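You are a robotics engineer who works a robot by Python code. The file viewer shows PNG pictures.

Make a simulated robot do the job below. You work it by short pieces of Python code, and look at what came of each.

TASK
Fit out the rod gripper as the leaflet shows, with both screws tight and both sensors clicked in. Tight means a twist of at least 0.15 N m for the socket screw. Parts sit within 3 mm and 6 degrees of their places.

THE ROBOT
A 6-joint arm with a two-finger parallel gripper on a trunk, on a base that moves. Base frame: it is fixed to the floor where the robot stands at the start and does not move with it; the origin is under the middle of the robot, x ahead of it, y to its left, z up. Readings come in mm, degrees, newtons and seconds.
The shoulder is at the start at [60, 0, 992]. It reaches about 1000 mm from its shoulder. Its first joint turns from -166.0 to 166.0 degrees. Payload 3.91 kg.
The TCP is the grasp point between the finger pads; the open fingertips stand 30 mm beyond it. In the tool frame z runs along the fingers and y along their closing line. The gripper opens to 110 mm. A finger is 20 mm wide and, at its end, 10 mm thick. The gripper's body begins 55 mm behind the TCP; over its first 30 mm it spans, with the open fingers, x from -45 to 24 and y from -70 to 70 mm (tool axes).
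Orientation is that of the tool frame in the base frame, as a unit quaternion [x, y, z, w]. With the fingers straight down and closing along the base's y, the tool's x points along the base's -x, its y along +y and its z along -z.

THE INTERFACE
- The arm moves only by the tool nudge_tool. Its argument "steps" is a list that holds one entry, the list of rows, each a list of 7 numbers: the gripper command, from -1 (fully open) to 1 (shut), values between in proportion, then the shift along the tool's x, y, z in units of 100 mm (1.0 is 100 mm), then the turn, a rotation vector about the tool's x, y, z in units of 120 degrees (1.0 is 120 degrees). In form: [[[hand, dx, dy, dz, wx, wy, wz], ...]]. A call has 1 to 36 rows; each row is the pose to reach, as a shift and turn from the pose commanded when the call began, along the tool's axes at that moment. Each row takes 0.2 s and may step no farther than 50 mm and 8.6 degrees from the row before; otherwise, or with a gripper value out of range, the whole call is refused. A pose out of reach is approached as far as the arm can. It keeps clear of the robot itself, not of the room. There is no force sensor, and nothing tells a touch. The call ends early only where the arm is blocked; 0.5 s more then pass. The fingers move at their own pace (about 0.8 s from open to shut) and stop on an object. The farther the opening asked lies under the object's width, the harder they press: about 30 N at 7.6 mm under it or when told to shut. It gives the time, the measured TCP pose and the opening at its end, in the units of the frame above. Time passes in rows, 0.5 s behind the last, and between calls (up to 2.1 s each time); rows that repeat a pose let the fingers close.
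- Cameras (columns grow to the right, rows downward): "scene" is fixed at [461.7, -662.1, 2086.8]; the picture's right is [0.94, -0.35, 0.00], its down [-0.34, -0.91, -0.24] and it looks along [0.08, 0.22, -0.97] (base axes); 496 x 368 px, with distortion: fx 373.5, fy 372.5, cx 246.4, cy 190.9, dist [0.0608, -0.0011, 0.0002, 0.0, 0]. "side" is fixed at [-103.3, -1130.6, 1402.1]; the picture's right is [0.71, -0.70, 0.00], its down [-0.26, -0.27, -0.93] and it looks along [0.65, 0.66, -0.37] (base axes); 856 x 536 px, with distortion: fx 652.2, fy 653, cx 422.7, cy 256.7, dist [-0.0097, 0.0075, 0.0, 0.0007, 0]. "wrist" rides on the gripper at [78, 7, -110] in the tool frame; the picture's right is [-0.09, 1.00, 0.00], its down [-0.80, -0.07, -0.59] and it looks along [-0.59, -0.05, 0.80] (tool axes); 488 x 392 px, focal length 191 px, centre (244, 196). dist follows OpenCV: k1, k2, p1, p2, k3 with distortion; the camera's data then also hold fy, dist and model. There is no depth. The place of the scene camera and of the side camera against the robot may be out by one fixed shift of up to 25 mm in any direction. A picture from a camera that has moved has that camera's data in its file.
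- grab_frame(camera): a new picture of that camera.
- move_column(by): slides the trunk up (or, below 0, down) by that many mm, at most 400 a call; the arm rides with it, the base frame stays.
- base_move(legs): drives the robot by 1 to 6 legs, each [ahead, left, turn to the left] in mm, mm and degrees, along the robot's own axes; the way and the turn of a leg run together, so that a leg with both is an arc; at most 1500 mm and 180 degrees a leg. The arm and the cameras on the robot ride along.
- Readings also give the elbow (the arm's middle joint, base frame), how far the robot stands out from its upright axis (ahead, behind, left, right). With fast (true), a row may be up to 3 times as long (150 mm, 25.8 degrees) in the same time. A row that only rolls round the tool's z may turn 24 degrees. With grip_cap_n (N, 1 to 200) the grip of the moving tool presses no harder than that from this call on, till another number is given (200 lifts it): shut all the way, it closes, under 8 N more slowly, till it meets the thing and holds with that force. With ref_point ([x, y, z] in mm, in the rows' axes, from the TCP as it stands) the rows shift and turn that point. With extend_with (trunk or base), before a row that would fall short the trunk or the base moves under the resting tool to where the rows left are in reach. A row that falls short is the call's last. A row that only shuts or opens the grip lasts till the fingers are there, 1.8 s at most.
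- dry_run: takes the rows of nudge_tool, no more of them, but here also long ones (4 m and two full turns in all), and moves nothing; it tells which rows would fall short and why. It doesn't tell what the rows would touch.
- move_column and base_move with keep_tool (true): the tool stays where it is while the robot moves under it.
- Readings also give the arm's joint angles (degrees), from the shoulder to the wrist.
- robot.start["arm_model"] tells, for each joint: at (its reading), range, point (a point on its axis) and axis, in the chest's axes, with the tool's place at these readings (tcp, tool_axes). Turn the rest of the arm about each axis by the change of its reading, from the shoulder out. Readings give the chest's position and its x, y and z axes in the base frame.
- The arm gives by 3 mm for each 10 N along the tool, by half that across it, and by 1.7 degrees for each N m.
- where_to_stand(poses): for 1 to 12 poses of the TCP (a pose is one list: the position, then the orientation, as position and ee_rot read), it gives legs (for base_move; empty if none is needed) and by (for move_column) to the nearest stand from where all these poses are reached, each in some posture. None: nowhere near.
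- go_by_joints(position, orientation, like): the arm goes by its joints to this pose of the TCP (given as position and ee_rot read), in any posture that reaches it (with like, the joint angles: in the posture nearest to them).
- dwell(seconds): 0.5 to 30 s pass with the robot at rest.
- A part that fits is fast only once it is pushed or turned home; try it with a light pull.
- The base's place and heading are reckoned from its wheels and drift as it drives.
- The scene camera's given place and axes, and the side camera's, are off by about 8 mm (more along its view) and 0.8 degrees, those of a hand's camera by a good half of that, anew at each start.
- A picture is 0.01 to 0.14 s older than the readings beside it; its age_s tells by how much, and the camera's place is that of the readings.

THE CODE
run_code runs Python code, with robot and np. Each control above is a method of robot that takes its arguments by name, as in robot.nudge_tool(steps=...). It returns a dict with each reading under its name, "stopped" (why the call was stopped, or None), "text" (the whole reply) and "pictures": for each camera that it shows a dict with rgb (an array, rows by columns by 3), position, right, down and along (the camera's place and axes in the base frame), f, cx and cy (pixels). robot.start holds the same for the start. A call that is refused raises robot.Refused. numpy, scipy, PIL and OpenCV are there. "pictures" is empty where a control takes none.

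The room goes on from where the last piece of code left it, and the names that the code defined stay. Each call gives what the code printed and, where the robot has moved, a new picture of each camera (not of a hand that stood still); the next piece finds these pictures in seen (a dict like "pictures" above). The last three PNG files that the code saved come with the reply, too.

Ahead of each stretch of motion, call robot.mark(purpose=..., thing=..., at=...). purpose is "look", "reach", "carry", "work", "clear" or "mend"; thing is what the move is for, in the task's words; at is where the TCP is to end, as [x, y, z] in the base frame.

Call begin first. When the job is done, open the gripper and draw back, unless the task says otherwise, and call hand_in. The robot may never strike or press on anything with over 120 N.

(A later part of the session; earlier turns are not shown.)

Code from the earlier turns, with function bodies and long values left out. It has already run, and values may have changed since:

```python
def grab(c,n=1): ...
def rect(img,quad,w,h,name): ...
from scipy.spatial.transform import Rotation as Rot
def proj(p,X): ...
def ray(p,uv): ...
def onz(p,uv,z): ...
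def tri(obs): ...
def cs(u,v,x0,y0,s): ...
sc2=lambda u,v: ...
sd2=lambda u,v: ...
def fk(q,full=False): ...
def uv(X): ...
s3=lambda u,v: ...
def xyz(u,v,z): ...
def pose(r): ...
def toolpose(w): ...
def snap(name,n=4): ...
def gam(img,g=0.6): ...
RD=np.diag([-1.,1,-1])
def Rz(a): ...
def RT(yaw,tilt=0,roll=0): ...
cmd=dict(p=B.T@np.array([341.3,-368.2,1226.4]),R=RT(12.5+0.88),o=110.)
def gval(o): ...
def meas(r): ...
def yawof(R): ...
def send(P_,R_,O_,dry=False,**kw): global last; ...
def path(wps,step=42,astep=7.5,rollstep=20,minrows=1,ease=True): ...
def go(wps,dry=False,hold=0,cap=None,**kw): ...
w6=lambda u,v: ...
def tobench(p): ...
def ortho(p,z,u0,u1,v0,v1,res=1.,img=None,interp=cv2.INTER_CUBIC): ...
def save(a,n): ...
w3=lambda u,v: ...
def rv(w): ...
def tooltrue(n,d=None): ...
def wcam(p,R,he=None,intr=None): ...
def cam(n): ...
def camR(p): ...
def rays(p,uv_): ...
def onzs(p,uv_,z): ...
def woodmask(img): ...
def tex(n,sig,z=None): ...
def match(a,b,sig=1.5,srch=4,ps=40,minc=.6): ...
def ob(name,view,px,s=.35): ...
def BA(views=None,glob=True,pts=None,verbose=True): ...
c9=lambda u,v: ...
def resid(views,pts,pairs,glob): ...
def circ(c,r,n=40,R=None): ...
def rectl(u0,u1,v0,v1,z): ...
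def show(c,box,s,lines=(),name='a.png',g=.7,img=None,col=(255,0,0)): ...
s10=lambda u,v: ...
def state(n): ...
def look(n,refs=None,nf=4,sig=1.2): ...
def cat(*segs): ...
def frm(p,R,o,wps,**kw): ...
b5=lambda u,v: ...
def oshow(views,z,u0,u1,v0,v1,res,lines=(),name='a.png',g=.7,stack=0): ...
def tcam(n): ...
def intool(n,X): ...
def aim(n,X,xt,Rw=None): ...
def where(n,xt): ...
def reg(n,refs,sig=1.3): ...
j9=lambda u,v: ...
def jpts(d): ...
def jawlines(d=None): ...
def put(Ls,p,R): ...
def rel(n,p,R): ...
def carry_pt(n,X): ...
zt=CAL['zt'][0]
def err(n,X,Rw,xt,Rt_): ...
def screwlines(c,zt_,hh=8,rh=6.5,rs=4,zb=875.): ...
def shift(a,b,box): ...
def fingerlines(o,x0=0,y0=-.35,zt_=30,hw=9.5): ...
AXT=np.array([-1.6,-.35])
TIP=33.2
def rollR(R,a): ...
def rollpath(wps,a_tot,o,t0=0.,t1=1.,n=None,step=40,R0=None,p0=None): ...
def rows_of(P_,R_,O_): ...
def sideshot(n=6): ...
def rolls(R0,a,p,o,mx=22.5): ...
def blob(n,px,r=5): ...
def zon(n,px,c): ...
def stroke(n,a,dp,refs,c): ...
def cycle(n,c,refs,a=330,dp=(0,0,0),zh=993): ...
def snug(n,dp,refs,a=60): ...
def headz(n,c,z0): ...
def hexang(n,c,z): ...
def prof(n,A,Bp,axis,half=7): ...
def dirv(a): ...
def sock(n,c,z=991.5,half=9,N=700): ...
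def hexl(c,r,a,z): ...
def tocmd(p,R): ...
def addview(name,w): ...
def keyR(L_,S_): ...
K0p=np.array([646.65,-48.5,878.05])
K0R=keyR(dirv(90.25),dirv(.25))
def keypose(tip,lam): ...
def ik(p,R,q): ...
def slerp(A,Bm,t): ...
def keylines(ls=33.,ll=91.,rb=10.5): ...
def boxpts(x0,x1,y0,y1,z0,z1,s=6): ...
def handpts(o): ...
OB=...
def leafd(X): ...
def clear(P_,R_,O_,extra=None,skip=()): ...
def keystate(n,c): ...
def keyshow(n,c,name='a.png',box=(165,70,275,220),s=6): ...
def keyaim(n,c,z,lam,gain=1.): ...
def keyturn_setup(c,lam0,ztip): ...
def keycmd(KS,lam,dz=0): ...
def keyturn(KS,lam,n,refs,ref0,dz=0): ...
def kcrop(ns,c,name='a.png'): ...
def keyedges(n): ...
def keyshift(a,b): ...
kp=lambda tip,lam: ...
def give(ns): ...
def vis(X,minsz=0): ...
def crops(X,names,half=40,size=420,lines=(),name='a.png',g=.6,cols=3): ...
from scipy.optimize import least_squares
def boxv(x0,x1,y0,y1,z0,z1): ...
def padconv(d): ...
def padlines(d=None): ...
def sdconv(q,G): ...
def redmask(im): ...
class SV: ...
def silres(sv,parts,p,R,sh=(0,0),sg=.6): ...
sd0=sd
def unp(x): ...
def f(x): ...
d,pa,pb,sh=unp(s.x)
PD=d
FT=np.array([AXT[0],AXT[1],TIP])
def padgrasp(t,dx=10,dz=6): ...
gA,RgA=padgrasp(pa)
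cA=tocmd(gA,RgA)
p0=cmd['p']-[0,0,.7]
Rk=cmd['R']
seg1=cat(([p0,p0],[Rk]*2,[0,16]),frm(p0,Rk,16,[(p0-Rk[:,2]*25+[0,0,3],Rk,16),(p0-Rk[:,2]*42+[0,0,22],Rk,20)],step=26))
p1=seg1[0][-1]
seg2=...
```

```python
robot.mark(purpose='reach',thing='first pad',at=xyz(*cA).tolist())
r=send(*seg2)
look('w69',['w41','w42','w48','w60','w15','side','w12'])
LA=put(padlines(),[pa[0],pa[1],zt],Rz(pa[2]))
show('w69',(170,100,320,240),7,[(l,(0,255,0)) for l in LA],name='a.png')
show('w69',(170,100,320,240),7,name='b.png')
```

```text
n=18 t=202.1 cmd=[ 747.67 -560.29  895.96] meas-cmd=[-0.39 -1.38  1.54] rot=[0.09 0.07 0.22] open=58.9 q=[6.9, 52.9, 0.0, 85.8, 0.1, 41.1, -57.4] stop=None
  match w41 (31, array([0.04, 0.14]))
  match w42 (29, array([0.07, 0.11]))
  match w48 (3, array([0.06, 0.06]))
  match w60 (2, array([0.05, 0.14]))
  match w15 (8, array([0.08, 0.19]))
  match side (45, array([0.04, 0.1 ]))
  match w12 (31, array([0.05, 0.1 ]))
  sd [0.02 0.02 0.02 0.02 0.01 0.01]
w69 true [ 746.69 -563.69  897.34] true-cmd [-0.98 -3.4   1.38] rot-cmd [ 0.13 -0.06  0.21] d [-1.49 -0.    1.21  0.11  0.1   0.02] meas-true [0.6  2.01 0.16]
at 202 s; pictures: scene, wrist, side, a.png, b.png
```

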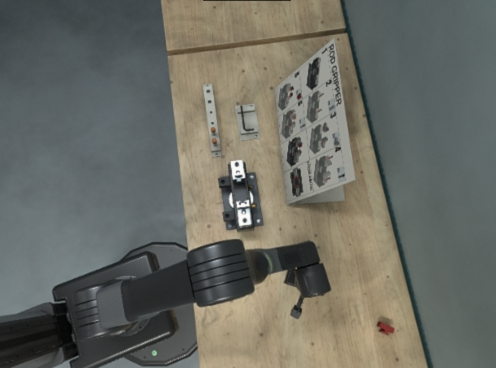

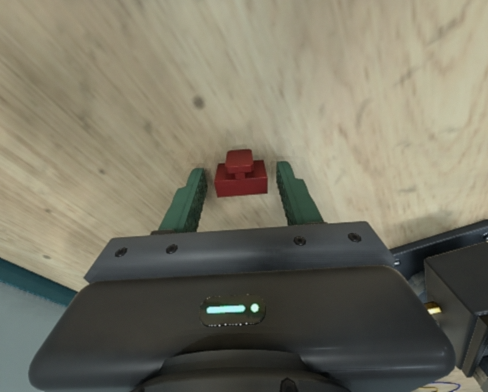

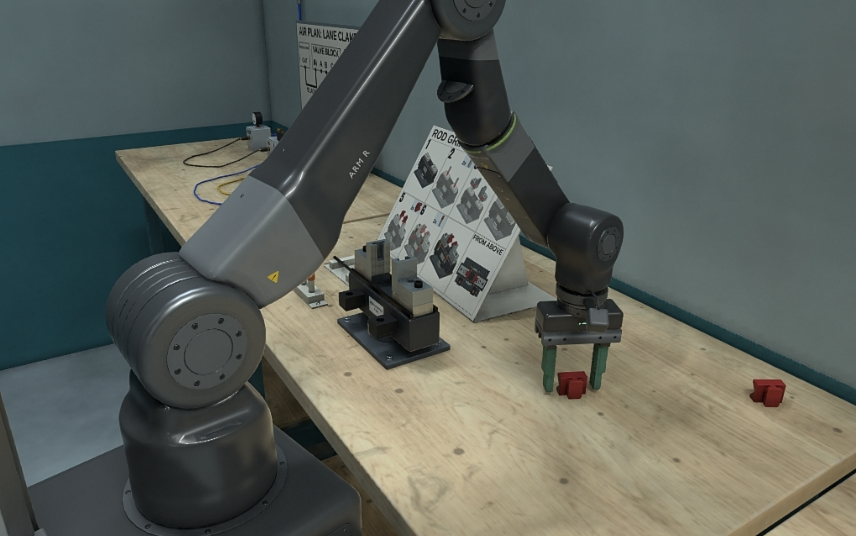

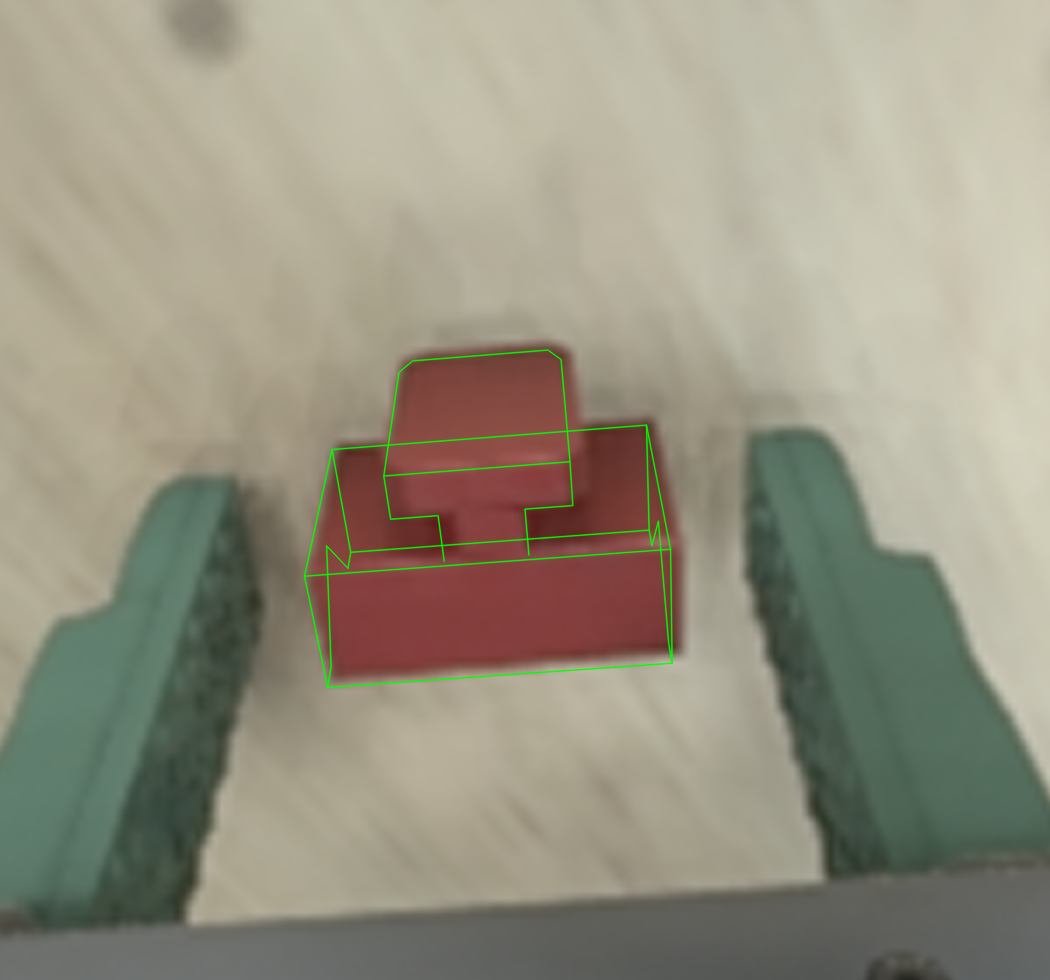

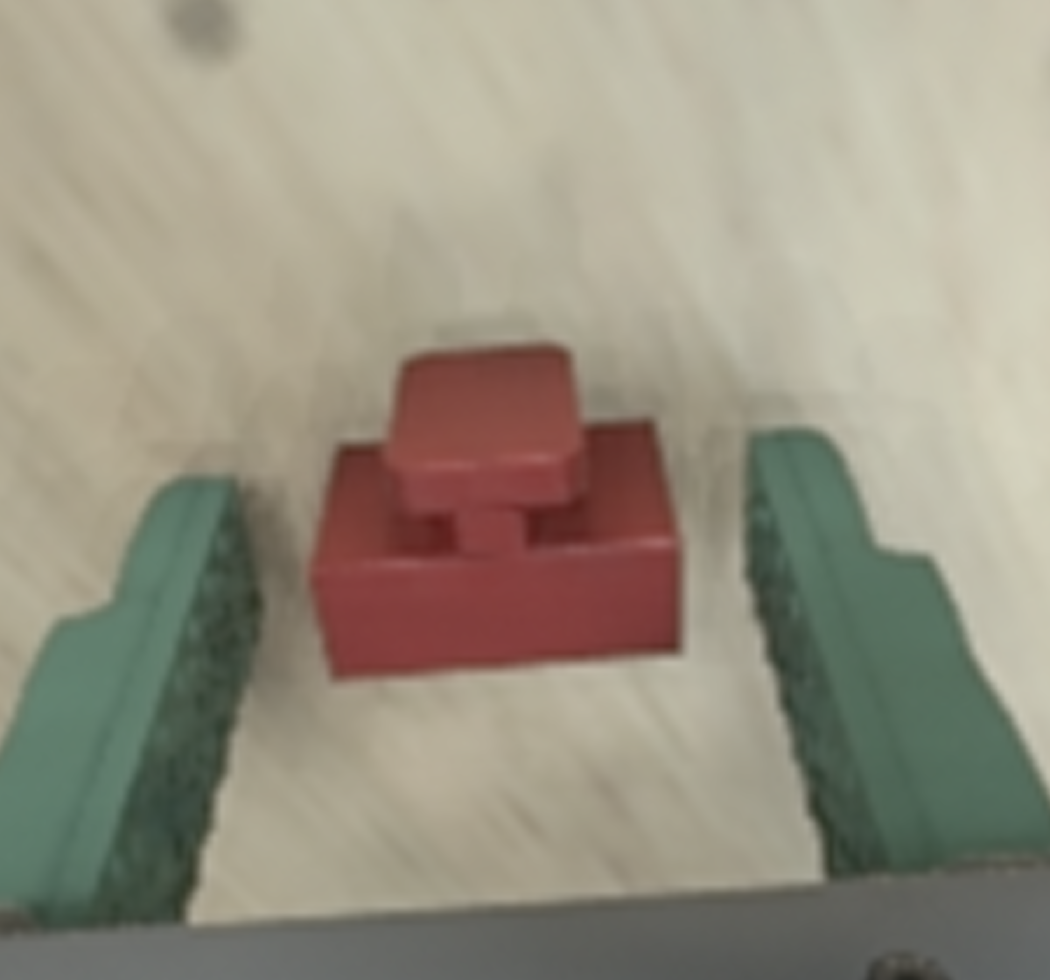

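```python
c=cam('w69'); q=lambda u,v:cs(u,v,170,100,7)
Rp=Rz(pa[2]); o=np.array([pa[0],pa[1],zt])
for H in (28.5,29,30):
    print('H',H)
    for nm,(u,v),z in [('tbl',(311,571),H),('tbr',(680,542),H),('tfr',(682,651),H),('tfl',(334,680),H),('bbl',(338,446),0),('bbr',(652,421),0),('hbl',(412,355),0),('hbr',(555,343),0),('htl',(402,472),H),('htr',(567,459),H),('hfl',(408,515),H),('hfr',(566,503),H),('nl',(460,548),H),('nr',(526,543),H)]:
        X=onzs(c,q(u,v)[None],zt+z)[0]; print('  ',nm,np.round((X-o)@Rp,1))
w=grab('wrist',12); c2=dict(c); c2['rgb']=w['rgb']
im=w['rgb']; show(c2,(208,140,276,204),16,name='a.png',g=.55)
show(sideshot(10),(535,340,625,410),12,name='b.png',g=.6)
```

```text
H 28.5
   tbl [ -0.3 -18.7  28.5]
   tbr [-0.5 20.5 28.5]
   tfr [13.7 20.6 28.5]
   tfl [ 14.3 -18.7  28.5]
   bbl [ -0.4 -18.6   0. ]
   bbr [-0.5 20.1  0. ]
   hbl [-11.5  -8.    0. ]
   hbr [-11.5   8.9   0. ]
   htl [-11.2  -7.5  28.5]
   htr [-11.2   9.2  28.5]
   hfl [-6.2 -7.6 28.5]
   hfr [-6.2  8.8 28.5]
   nl [-1.8 -2.6 28.5]
   nr [-1.8  4.3 28.5]
H 29
   tbl [ -0.6 -18.6  29. ]
   tbr [-0.8 20.4 29. ]
   tfr [13.3 20.5 29. ]
   tfl [ 14.  -18.5  29. ]
   bbl [ -0.4 -18.6   0. ]
   bbr [-0.5 20.1  0. ]
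   hbl [-11.5  -8.    0. ]
   hbr [-11.5   8.9   0. ]
   htl [-11.5  -7.5  29. ]
   htr [-11.5   9.2  29. ]
   hfl [-6.5 -7.5 29. ]
   hfr [-6.5  8.8 29. ]
   nl [-2.1 -2.6 29. ]
   nr [-2.1  4.3 29. ]
H 30
   tbl [ -1.2 -18.4  30. ]
   tbr [-1.4 20.3 30. ]
   tfr [12.6 20.4 30. ]
   tfl [ 13.2 -18.3  30. ]
   bbl [ -0.4 -18.6   0. ]
   bbr [-0.5 20.1  0. ]
   hbl [-11.5  -8.    0. ]
   hbr [-11.5   8.9   0. ]
   htl [-12.   -7.3  30. ]
   htr [-12.    9.2  30. ]
   hfl [-7.  -7.4 30. ]
   hfr [-7.   8.8 30. ]
   nl [-2.7 -2.5 30. ]
   nr [-2.7  4.4 30. ]
at 202 s; pictures: a.png, b.png
```

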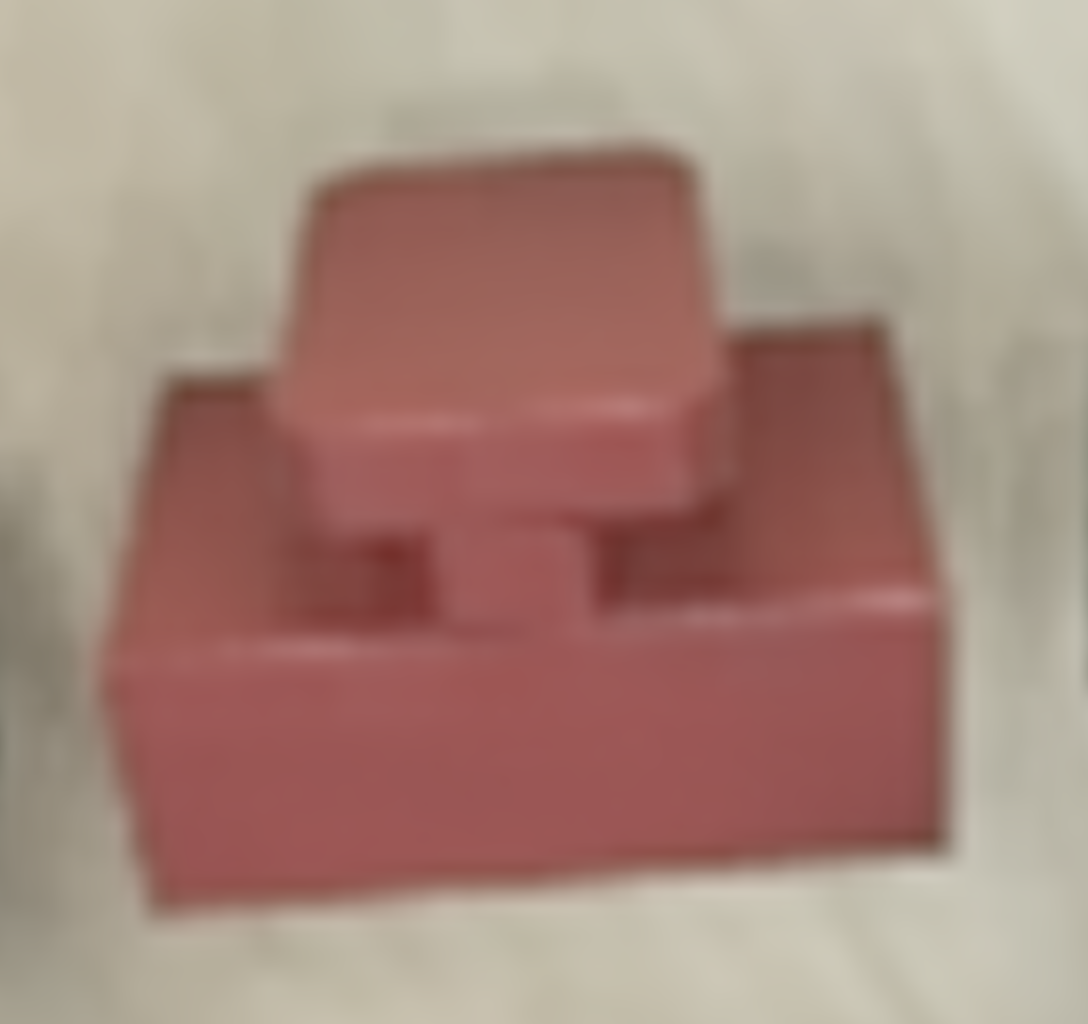

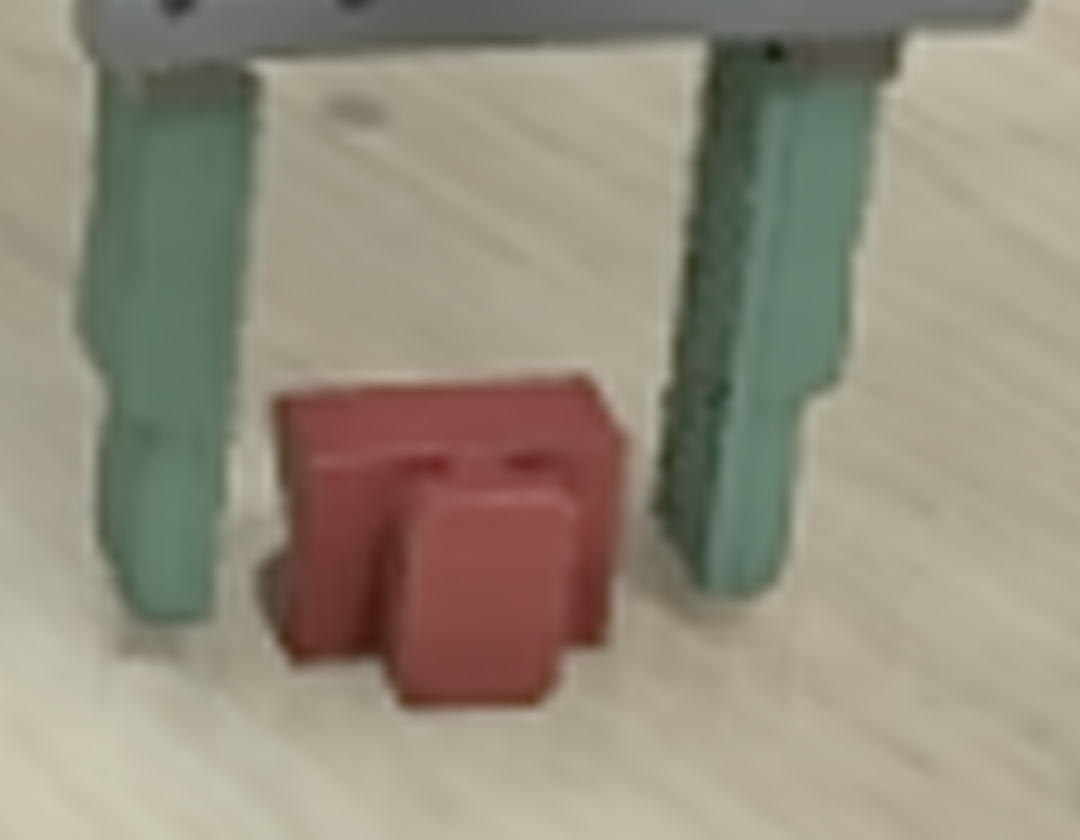

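```python
PD.update(W=39.,T=14.,H=28.7,dv=9.5,a=3.,n=6.,h=5.,wn=7.2,wh=20.,Hk=28.7,ch=1.7,cz=3.5)
def padconv(d):
    W,T,H,dv,a,n,h,wn,wh,Hk,ch,cz=[d[k] for k in 'W T H dv a n h wn wh Hk ch cz'.split()]
    ex=lambda pr:np.array([[x,y,z] for x,z in pr for y in(-W/2,W/2)],float)
    lo=ex([(0,0),(T,0),(T,a),(T-dv,H/2),(0,H/2)]); up=ex([(0,H),(T,H),(T,H-a),(T-dv,H/2),(0,H/2)])
    neck=boxv(-n,0,-wn/2,wn/2,0,Hk)
    head=np.vstack([boxv(-n-h,-n,-wh/2,wh/2,cz,Hk-cz),boxv(-n-h,-n,-wh/2+ch,wh/2-ch,0,Hk)])
    return [lo,up,neck,head]
def padlines(d=None):
    d=PD if d is None else d
    W,T,H,dv,a,n,h,wn,wh,Hk,ch,cz=[d[k] for k in 'W T H dv a n h wn wh Hk ch cz'.split()]
    we=wh/2-ch; A=lambda *p:np.array(p,float)
    return [A([0,-W/2,0],[0,-W/2,H],[T,-W/2,H],[T,W/2,H],[0,W/2,H],[0,W/2,0],[0,-W/2,0]),A([0,-W/2,H],[0,W/2,H]),
      A([0,wn/2,Hk],[-n,wn/2,Hk],[-n,we,Hk],[-n-h,we,Hk],[-n-h,-we,Hk],[-n,-we,Hk],[-n,-wn/2,Hk],[0,-wn/2,Hk]),
      A([-n-h,we,Hk],[-n-h,wh/2,Hk-cz],[-n-h,wh/2,cz],[-n-h,we,0],[-n-h,-we,0],[-n-h,-wh/2,cz],[-n-h,-wh/2,Hk-cz],[-n-h,-we,Hk])]
def padfit(n,p,R,free=(0,1,5),c=None,extra=()):
    svs=[SV(cam(n) if c is None else c,p+R@[3,0,15],half=26,name=n)]+list(extra); parts=padconv(PD)
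    def ap(x):
        y=np.zeros(6); y[list(free)]=x; return p+R@y[:3],R@rv(y[3:])
    s=least_squares(lambda x:np.concatenate([silres(sv,parts,*ap(x)) for sv in svs]),np.zeros(len(free)),loss='soft_l1',f_scale=.5,diff_step=None)
    print('  padfit',np.round(s.x,2),round(s.cost,1)); return ap(s.x)
pA,RA=padfit('w69',o+Rp@[-.45,.85,0],Rz(64.1))
print(pA,np.degrees(np.arctan2(RA[1,0],RA[0,0])))
print('tip centre in pad frame',(where('w69',FT)-pA)@RA, 'yaw',yawof(tooltrue('w69')[1]))
show(c2,(208,140,276,204),14,[(l,(0,255,0)) for l in put(padlines(),pA,RA)],name='a.png',g=.55)
Rw=RA@RT(0); pc,Rc=aim('w69',pA+RA@[10,0,6],FT,Rw); print(pc-cmd['p'],Rot.from_matrix(Rc@cmd['R'].T).as_rotvec(degrees=True))
```

```text
padfit [ 0.13 -0.02 -0.04] 8.2
[ 743.34 -569.56  857.46] 64.05772661792315
tip centre in pad frame [ 8.43 -0.8   6.68] yaw 63.82540141557383
[ 0.01  1.83 -0.68] [-0.13  0.06  0.23]
at 202 s; pictures: a.png
```

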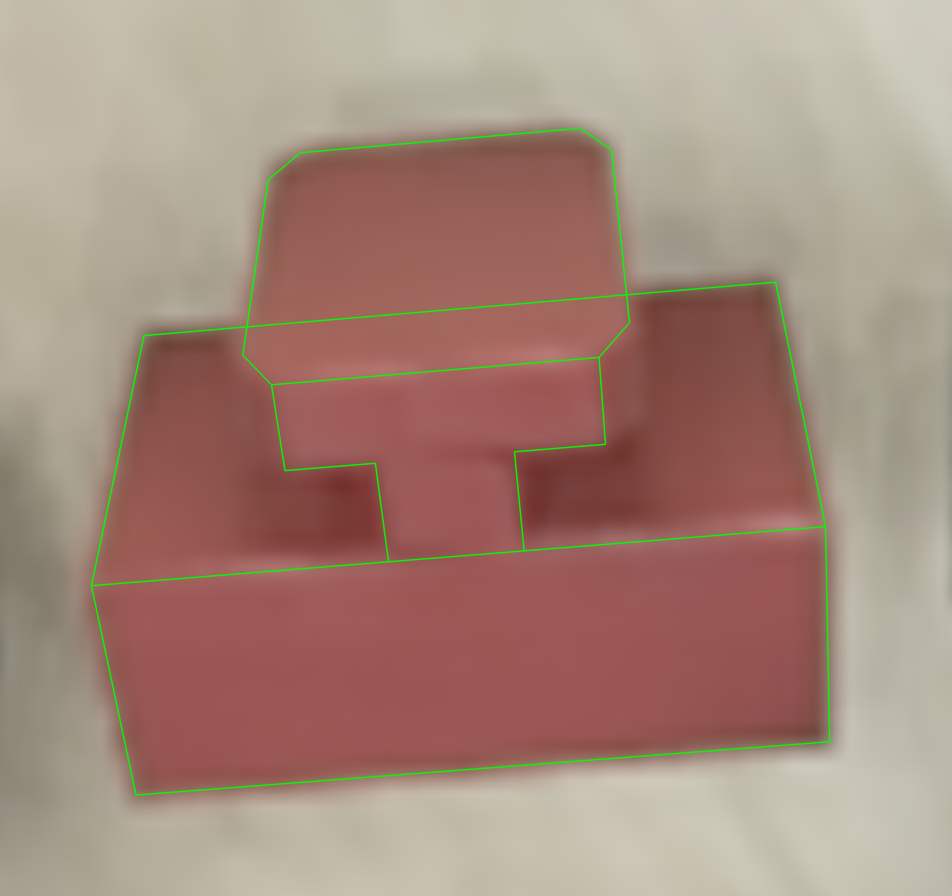

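```python
pc=pc+[0,0,.4]
r=send([pc,pc,pc],[Rc]*3,[50,0,0])
look('w70',['w69','w41','w42','side'])
pA2,RA2=padfit('w70',pA,RA)
PT_,PR_=rel('w70',pA2,RA2); print(PT_,Rot.from_matrix(RD@PR_).as_rotvec(degrees=True))
print('tip centre in pad frame',(where('w70',FT)-pA2)@RA2)
show('w70',(196,130,288,214),11,[(l,(0,255,0)) for l in put(padlines(),pA2,RA2)],name='a.png',g=.55)
```

```text
n=3 t=203.4 cmd=[ 747.68 -558.46  895.69] meas-cmd=[ 0.31 -0.4   0.41] rot=[0.22 0.01 0.09] open=39.1 q=[6.6, 52.9, 0.0, 85.7, 0.1, 41.4, -57.0] stop=None
  match w69 (56, array([0.01, 0.04]))
  match w41 (30, array([0.04, 0.08]))
  match w42 (29, array([0.04, 0.06]))
  match side (44, array([0.05, 0.1 ]))
  sd [0.01 0.01 0.01 0.01 0.01 0.  ]
w70 true [ 746.93 -560.8   897.45] true-cmd [-0.75 -2.34  1.76] rot-cmd [0.21 0.03 0.  ] d [-1.3   1.21 -0.71  0.03 -0.06 -0.1 ] meas-true [ 1.05  1.95 -1.35]
  padfit [0.17 0.49 0.16] 17.3
[ 9.31 -0.23 39.98] [-0.12  0.04  0.37]
tip centre in pad frame [10.9  -0.21  6.78]
at 203 s; pictures: scene, wrist, side, a.png
```

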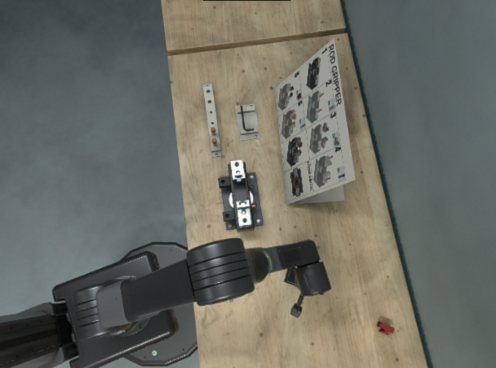

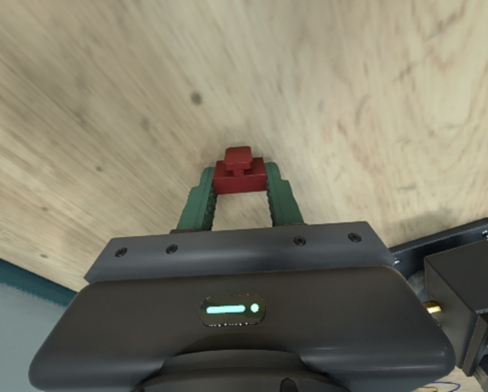

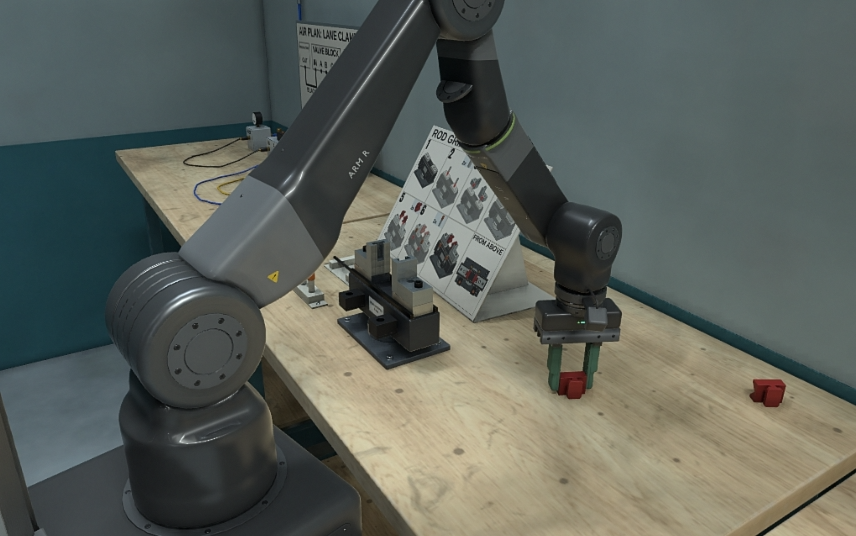

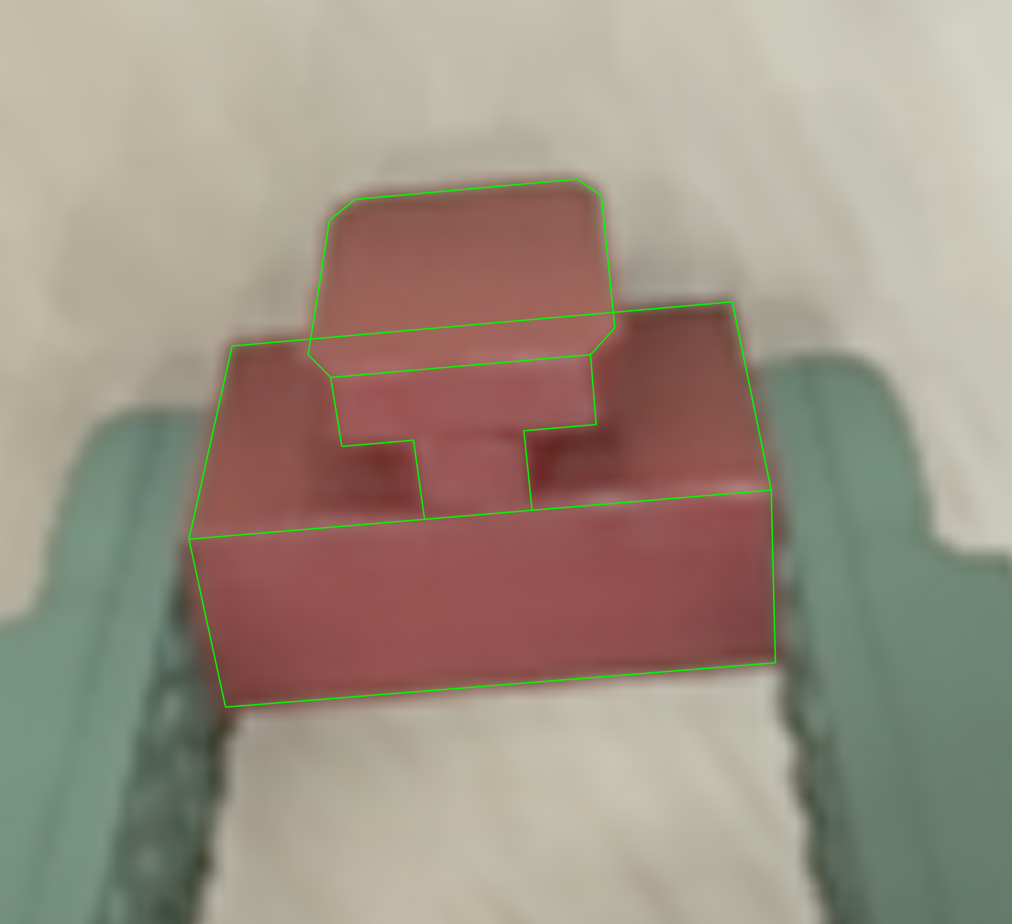

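```python
JRf=np.array([603.3,-317.8,1014.]); JRy=89.4
JLf=np.array([601.7,-251.05,1014.]); JLy=-90.85
def padtarget(Jf,Jy,dz,g=1.0):
    Rp=Rz(Jy); X=Jf+Rp@[g,0,dz]; Rw=Rp@PR_.T; return X,Rw
X,Rw=padtarget(JRf,JRy,4.5); ph=tocmd(X-Rw@PT_,Rw)
p0=cmd['p'].copy()
wps=[(p0+[0,1,22],cmd['R'],0),(np.array([728,-520,990.]),RT(67),0),(np.array([675,-425,1068.]),RT(79),0),(ph+[14,-22,26],Rw,0),(ph+[0,0,12],Rw,0),(ph,Rw,0)]
seg=path(wps,step=40)
held=np.vstack(padconv(PD))@PR_.T+PT_
for p,c in zip(seg[0],clear(seg[0],seg[1],[39]*len(seg[0]),extra=held)): print(np.round(p),c)
robot.mark(purpose='carry',thing='first pad',at=xyz(*(ph-[0,0,33.5])).tolist())
r=send(*seg)
look('w71',['w70','w41','w43','w12','w60','w48','w49'])
def slotlines(Jf,Jy):
    P_=np.array([[0,17.7],[0,6],[-4,6],[-4,11],[-11,11],[-11,-11],[-4,-11],[-4,-6],[0,-6],[0,-17.7],[-17.4,-17.7],[-17.4,17.7],[0,17.7]])
    return put([np.c_[P_,0*P_[:,0]]],Jf,Rz(Jy))
def padnow(n): p,R=tooltrue(n); return p+R@PT_,R@PR_
def padshow(n,Jf,Jy,name='a.png'):
    show(n,(196,120,288,214),11,[(l,(0,255,0)) for l in put(padlines(),*padnow(n))]+[(l,(255,255,0)) for l in slotlines(Jf,Jy)],name=name,g=.6)
padshow('w71',JRf,JRy); show('w71',(196,120,288,214),11,name='b.png',g=.6)
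err('w71',X,Rz(JRy),PT_,PR_)
```

```text
[ 748. -557.  918.] (21.2, 'held', 'table')
[ 741. -544.  955.] (58.7, 'held', 'table')
[ 729. -521.  988.] (91.7, 'held', 'table')
[ 715. -497. 1018.] (107.6, 'body', 'jawR')
[ 699. -467. 1045.] (89.6, 'tips', 'jawR')
[ 681. -436. 1064.] (69.2, 'tips', 'jawR')
[ 662. -403. 1074.] (57.1, 'held', 'jawR')
[ 641. -368. 1080.] (38.7, 'held', 'upR')
[ 620. -333. 1084.] (30.4, 'held', 'upR')
[ 603. -306. 1073.] (19.4, 'held', 'upR')
[ 603. -306. 1058.] (4.5, 'held', 'upR')
n=11 t=206.6 cmd=[ 602.69 -305.52 1057.78] meas-cmd=[ 2.85 -0.77 -1.78] rot=[ 0.18  0.15 -0.01] open=39.1 q=[-28.3, 30.5, 0.0, 93.1, 0.4, 56.5, -47.6] stop=None
  match w70 0
  match w41 (19, array([0.03, 0.07]))
  match w43 (32, array([0.02, 0.07]))
  match w12 (9, array([0.03, 0.18]))
  match w60 (16, array([0.02, 0.05]))
  match w48 (35, array([0.01, 0.04]))
  match w49 (6, array([0.05, 0.07]))
  sd [0.04 0.05 0.02 0.01 0.01 0.  ]
w71 true [ 605.79 -307.8  1056.1 ] true-cmd [ 3.1  -2.28 -1.69] rot-cmd [0.09 0.21 0.08] d [-1.68  0.25  0.35  0.13  0.04  0.04] meas-true [-0.24  1.5  -0.1 ]
   part error [ 2.34 -0.22 -2.4 ] rot [0.09 0.21 0.08]
at 207 s; pictures: scene, wrist, side, a.png, b.png
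```

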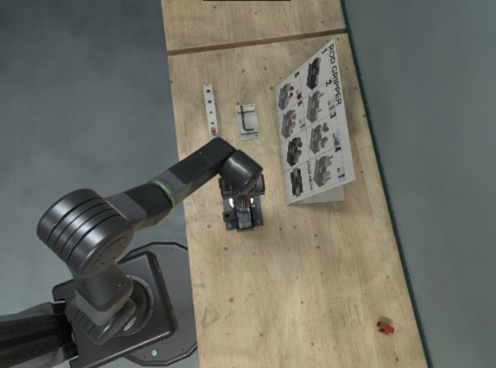

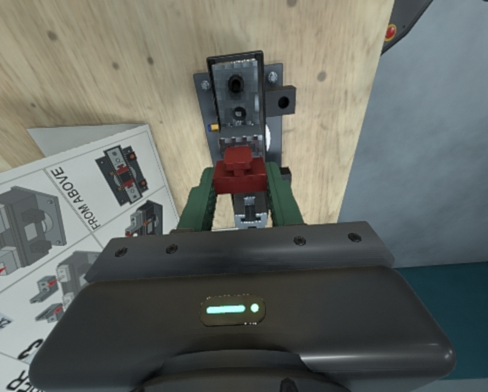

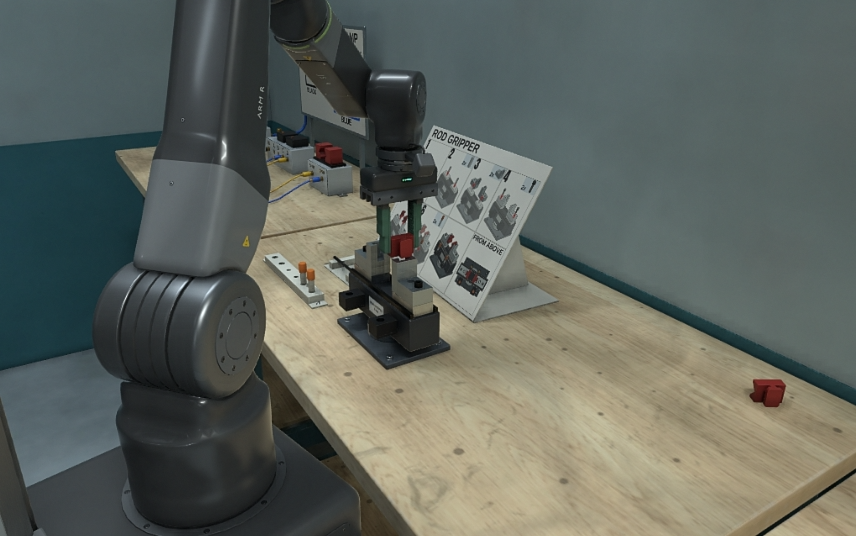

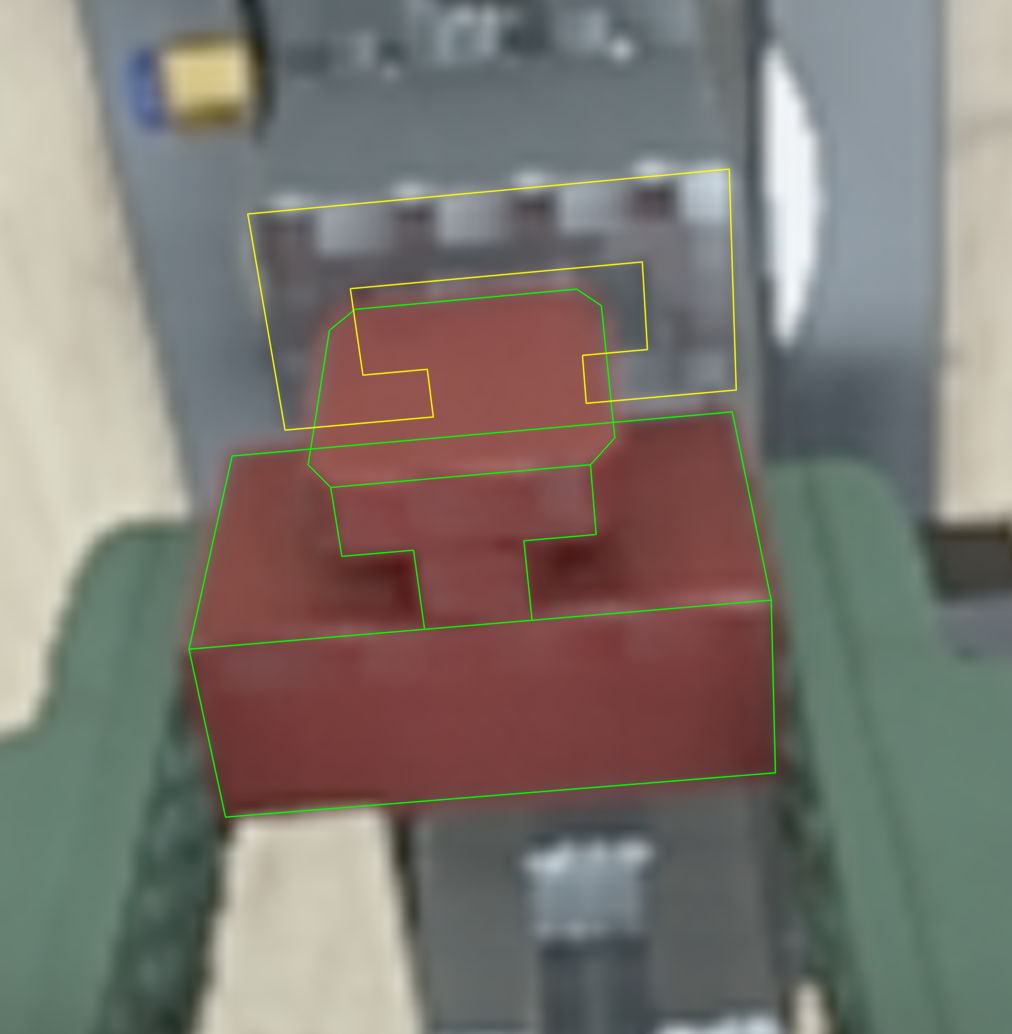

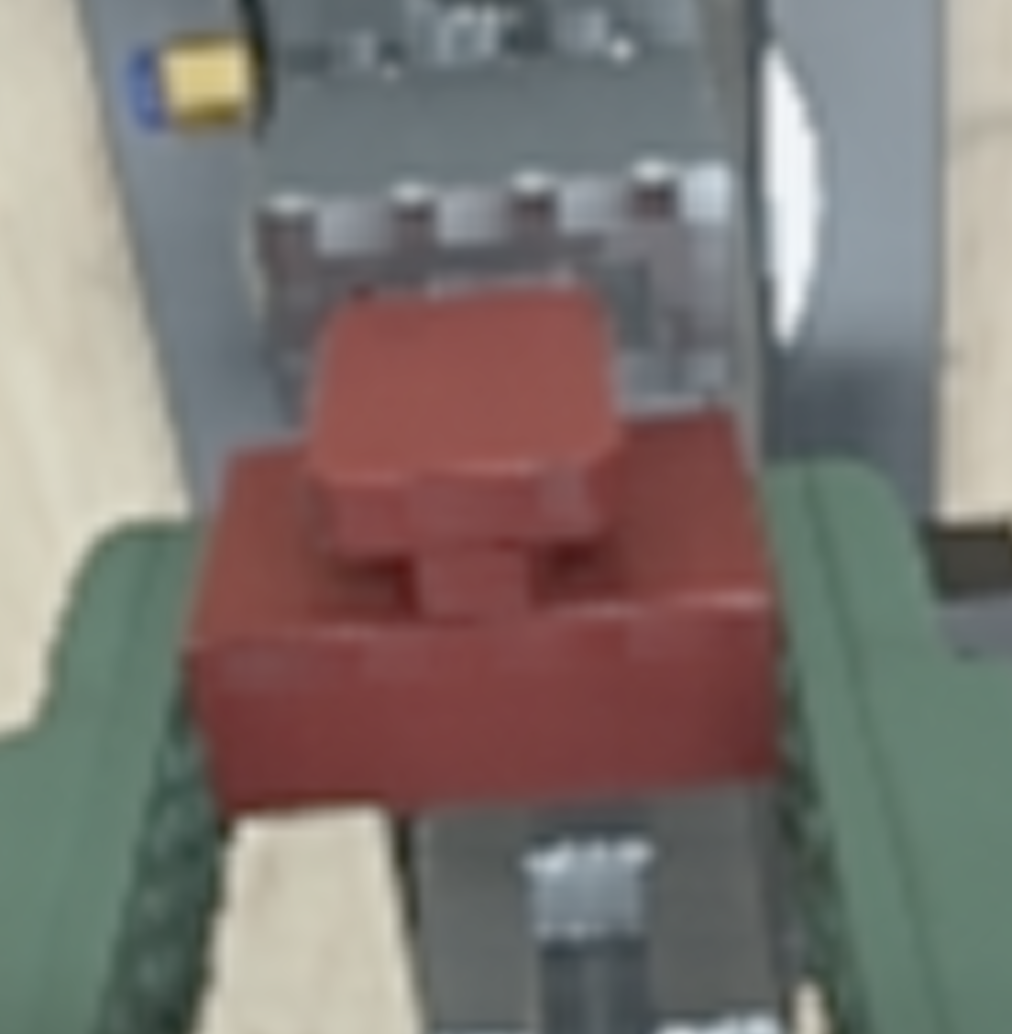

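```python
X,Rw=padtarget(JRf,JRy,1.8); pc,Rc=aim('w71',X,PT_,Rw); print(pc-cmd['p'])
r=send([pc,pc],[Rc]*2,[0,0])
look('w72',['w71','w41','w43','w60','w48'])
err('w72',X,Rz(JRy),PT_,PR_)
padshow('w72',JRf,JRy)
s_=sideshot(8)
show(s_,(375,222,430,280),16,[(l,(0,255,0)) for l in put(padlines(),*padnow('w72'))]+[(l,(255,255,0)) for l in slotlines(JRf,JRy)],name='b.png')
```

```text
[-2.47  0.28 -0.31]
n=2 t=207.2 cmd=[ 600.22 -305.24 1057.47] meas-cmd=[ 2.44  0.86 -2.47] rot=[ 0.15 -0.14  0.16] open=39.1 q=[-28.8, 30.1, 0.0, 93.8, -0.1, 55.7, -46.8] stop=None
  match w71 (73, array([0.02, 0.03]))
  match w41 (19, array([0.02, 0.08]))
  match w43 (32, array([0.03, 0.07]))
  match w60 (17, array([0.04, 0.07]))
  match w48 (36, array([0.03, 0.06]))
  sd [0.02 0.03 0.01 0.01 0.01 0.  ]
w72 true [ 602.48 -307.31 1055.76] true-cmd [ 2.26 -2.08 -1.71] rot-cmd [ 0.08 -0.11  0.14] d [-0.94  0.02  0.91  0.02  0.   -0.08] meas-true [ 0.18  2.94 -0.76]
   part error [-0.6   0.2  -0.02] rot [-0.   -0.32  0.06]
at 207 s; pictures: scene, wrist, side, a.png, b.png
```

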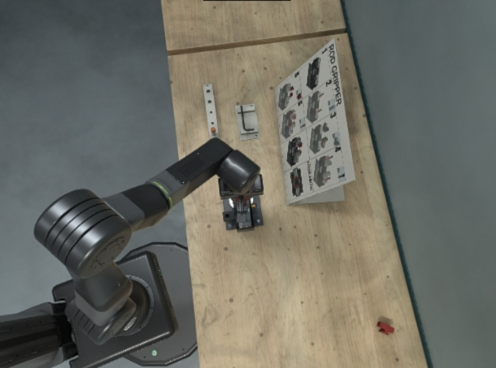

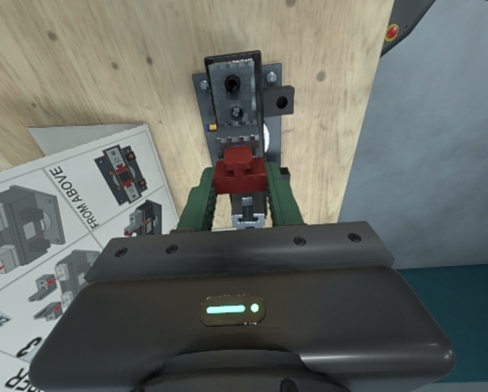

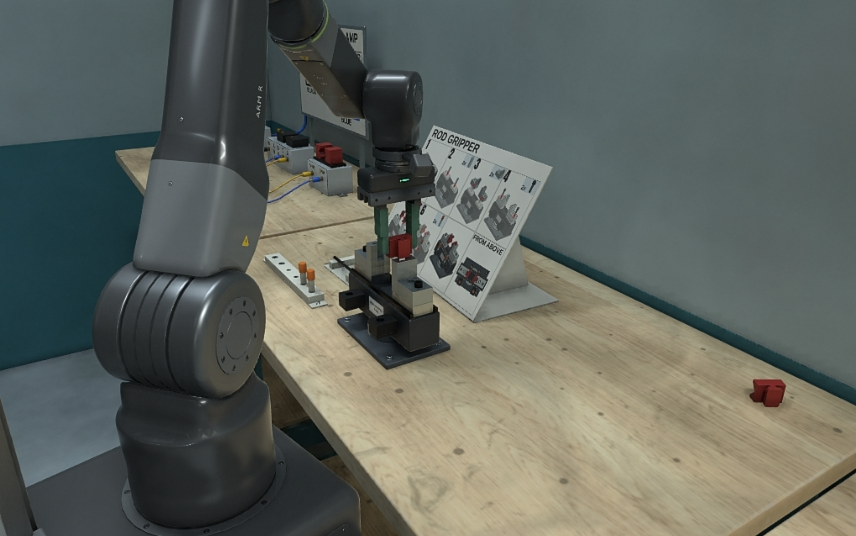

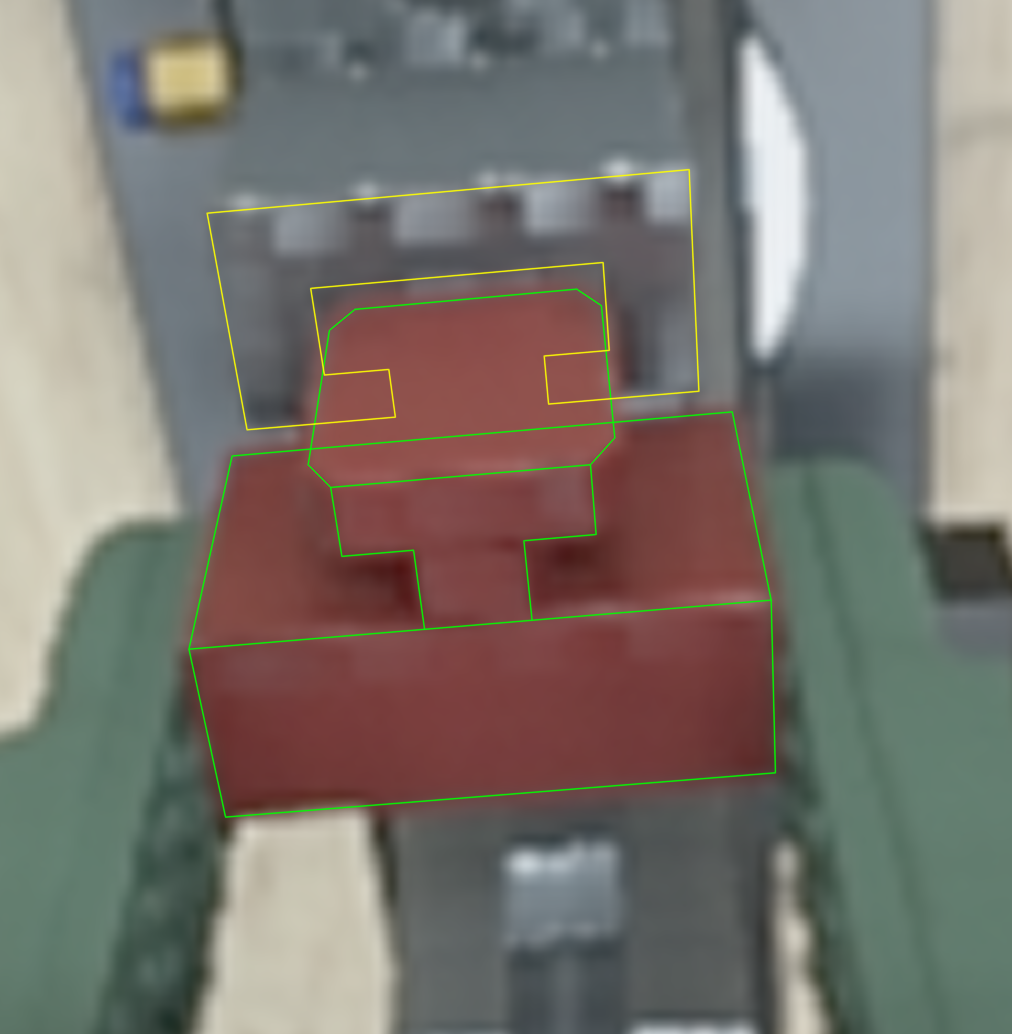

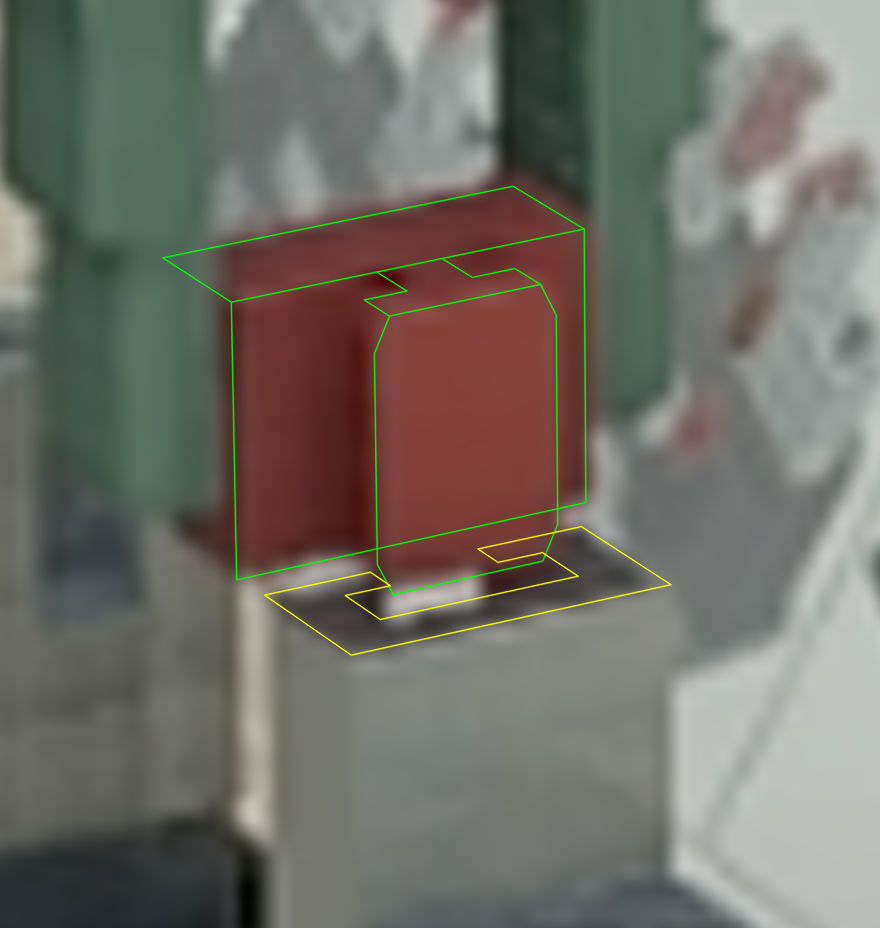

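```python
p0=cmd['p']+[.3,0,0]; Rc=cmd['R']
r=send([p0-[0,0,k] for k in (1.5,3.2,5,7)],[Rc]*4,[0]*4)
look('w73',['w72','w41','w43','w60','w48'])
X,Rw=padtarget(JRf,JRy,1.8-7); err('w73',X,Rz(JRy),PT_,PR_)
padshow('w73',JRf,JRy)
s_=sideshot(8)
show(s_,(375,222,430,280),16,[(l,(0,255,0)) for l in put(padlines(),*padnow('w73'))]+[(l,(255,255,0)) for l in slotlines(JRf,JRy)],name='b.png')
```

```text
n=4 t=208.1 cmd=[ 600.52 -305.24 1050.47] meas-cmd=[ 0.53 -0.21  3.43] rot=[ 0.06 -0.07  0.16] open=39.1 q=[-28.8, 30.4, 0.0, 93.9, -0.1, 55.6, -46.8] stop=None
  match w72 (73, array([0.01, 0.03]))
  match w41 (19, array([0.04, 0.09]))
  match w43 (33, array([0.02, 0.07]))
  match w60 (17, array([0.05, 0.05]))
  match w48 (36, array([0.03, 0.04]))
  sd [0.02 0.03 0.01 0.01 0.01 0.  ]
w73 true [ 602.57 -307.68 1054.03] true-cmd [ 2.05 -2.44  3.57] rot-cmd [ 0.01 -0.03  0.17] d [-1.94  0.3   0.17  0.01  0.04 -0.11] meas-true [-1.51  2.23 -0.13]
   part error [-0.57 -0.21  5.26] rot [-0.07 -0.24  0.08]
at 208 s; pictures: scene, wrist, side, a.png, b.png
```

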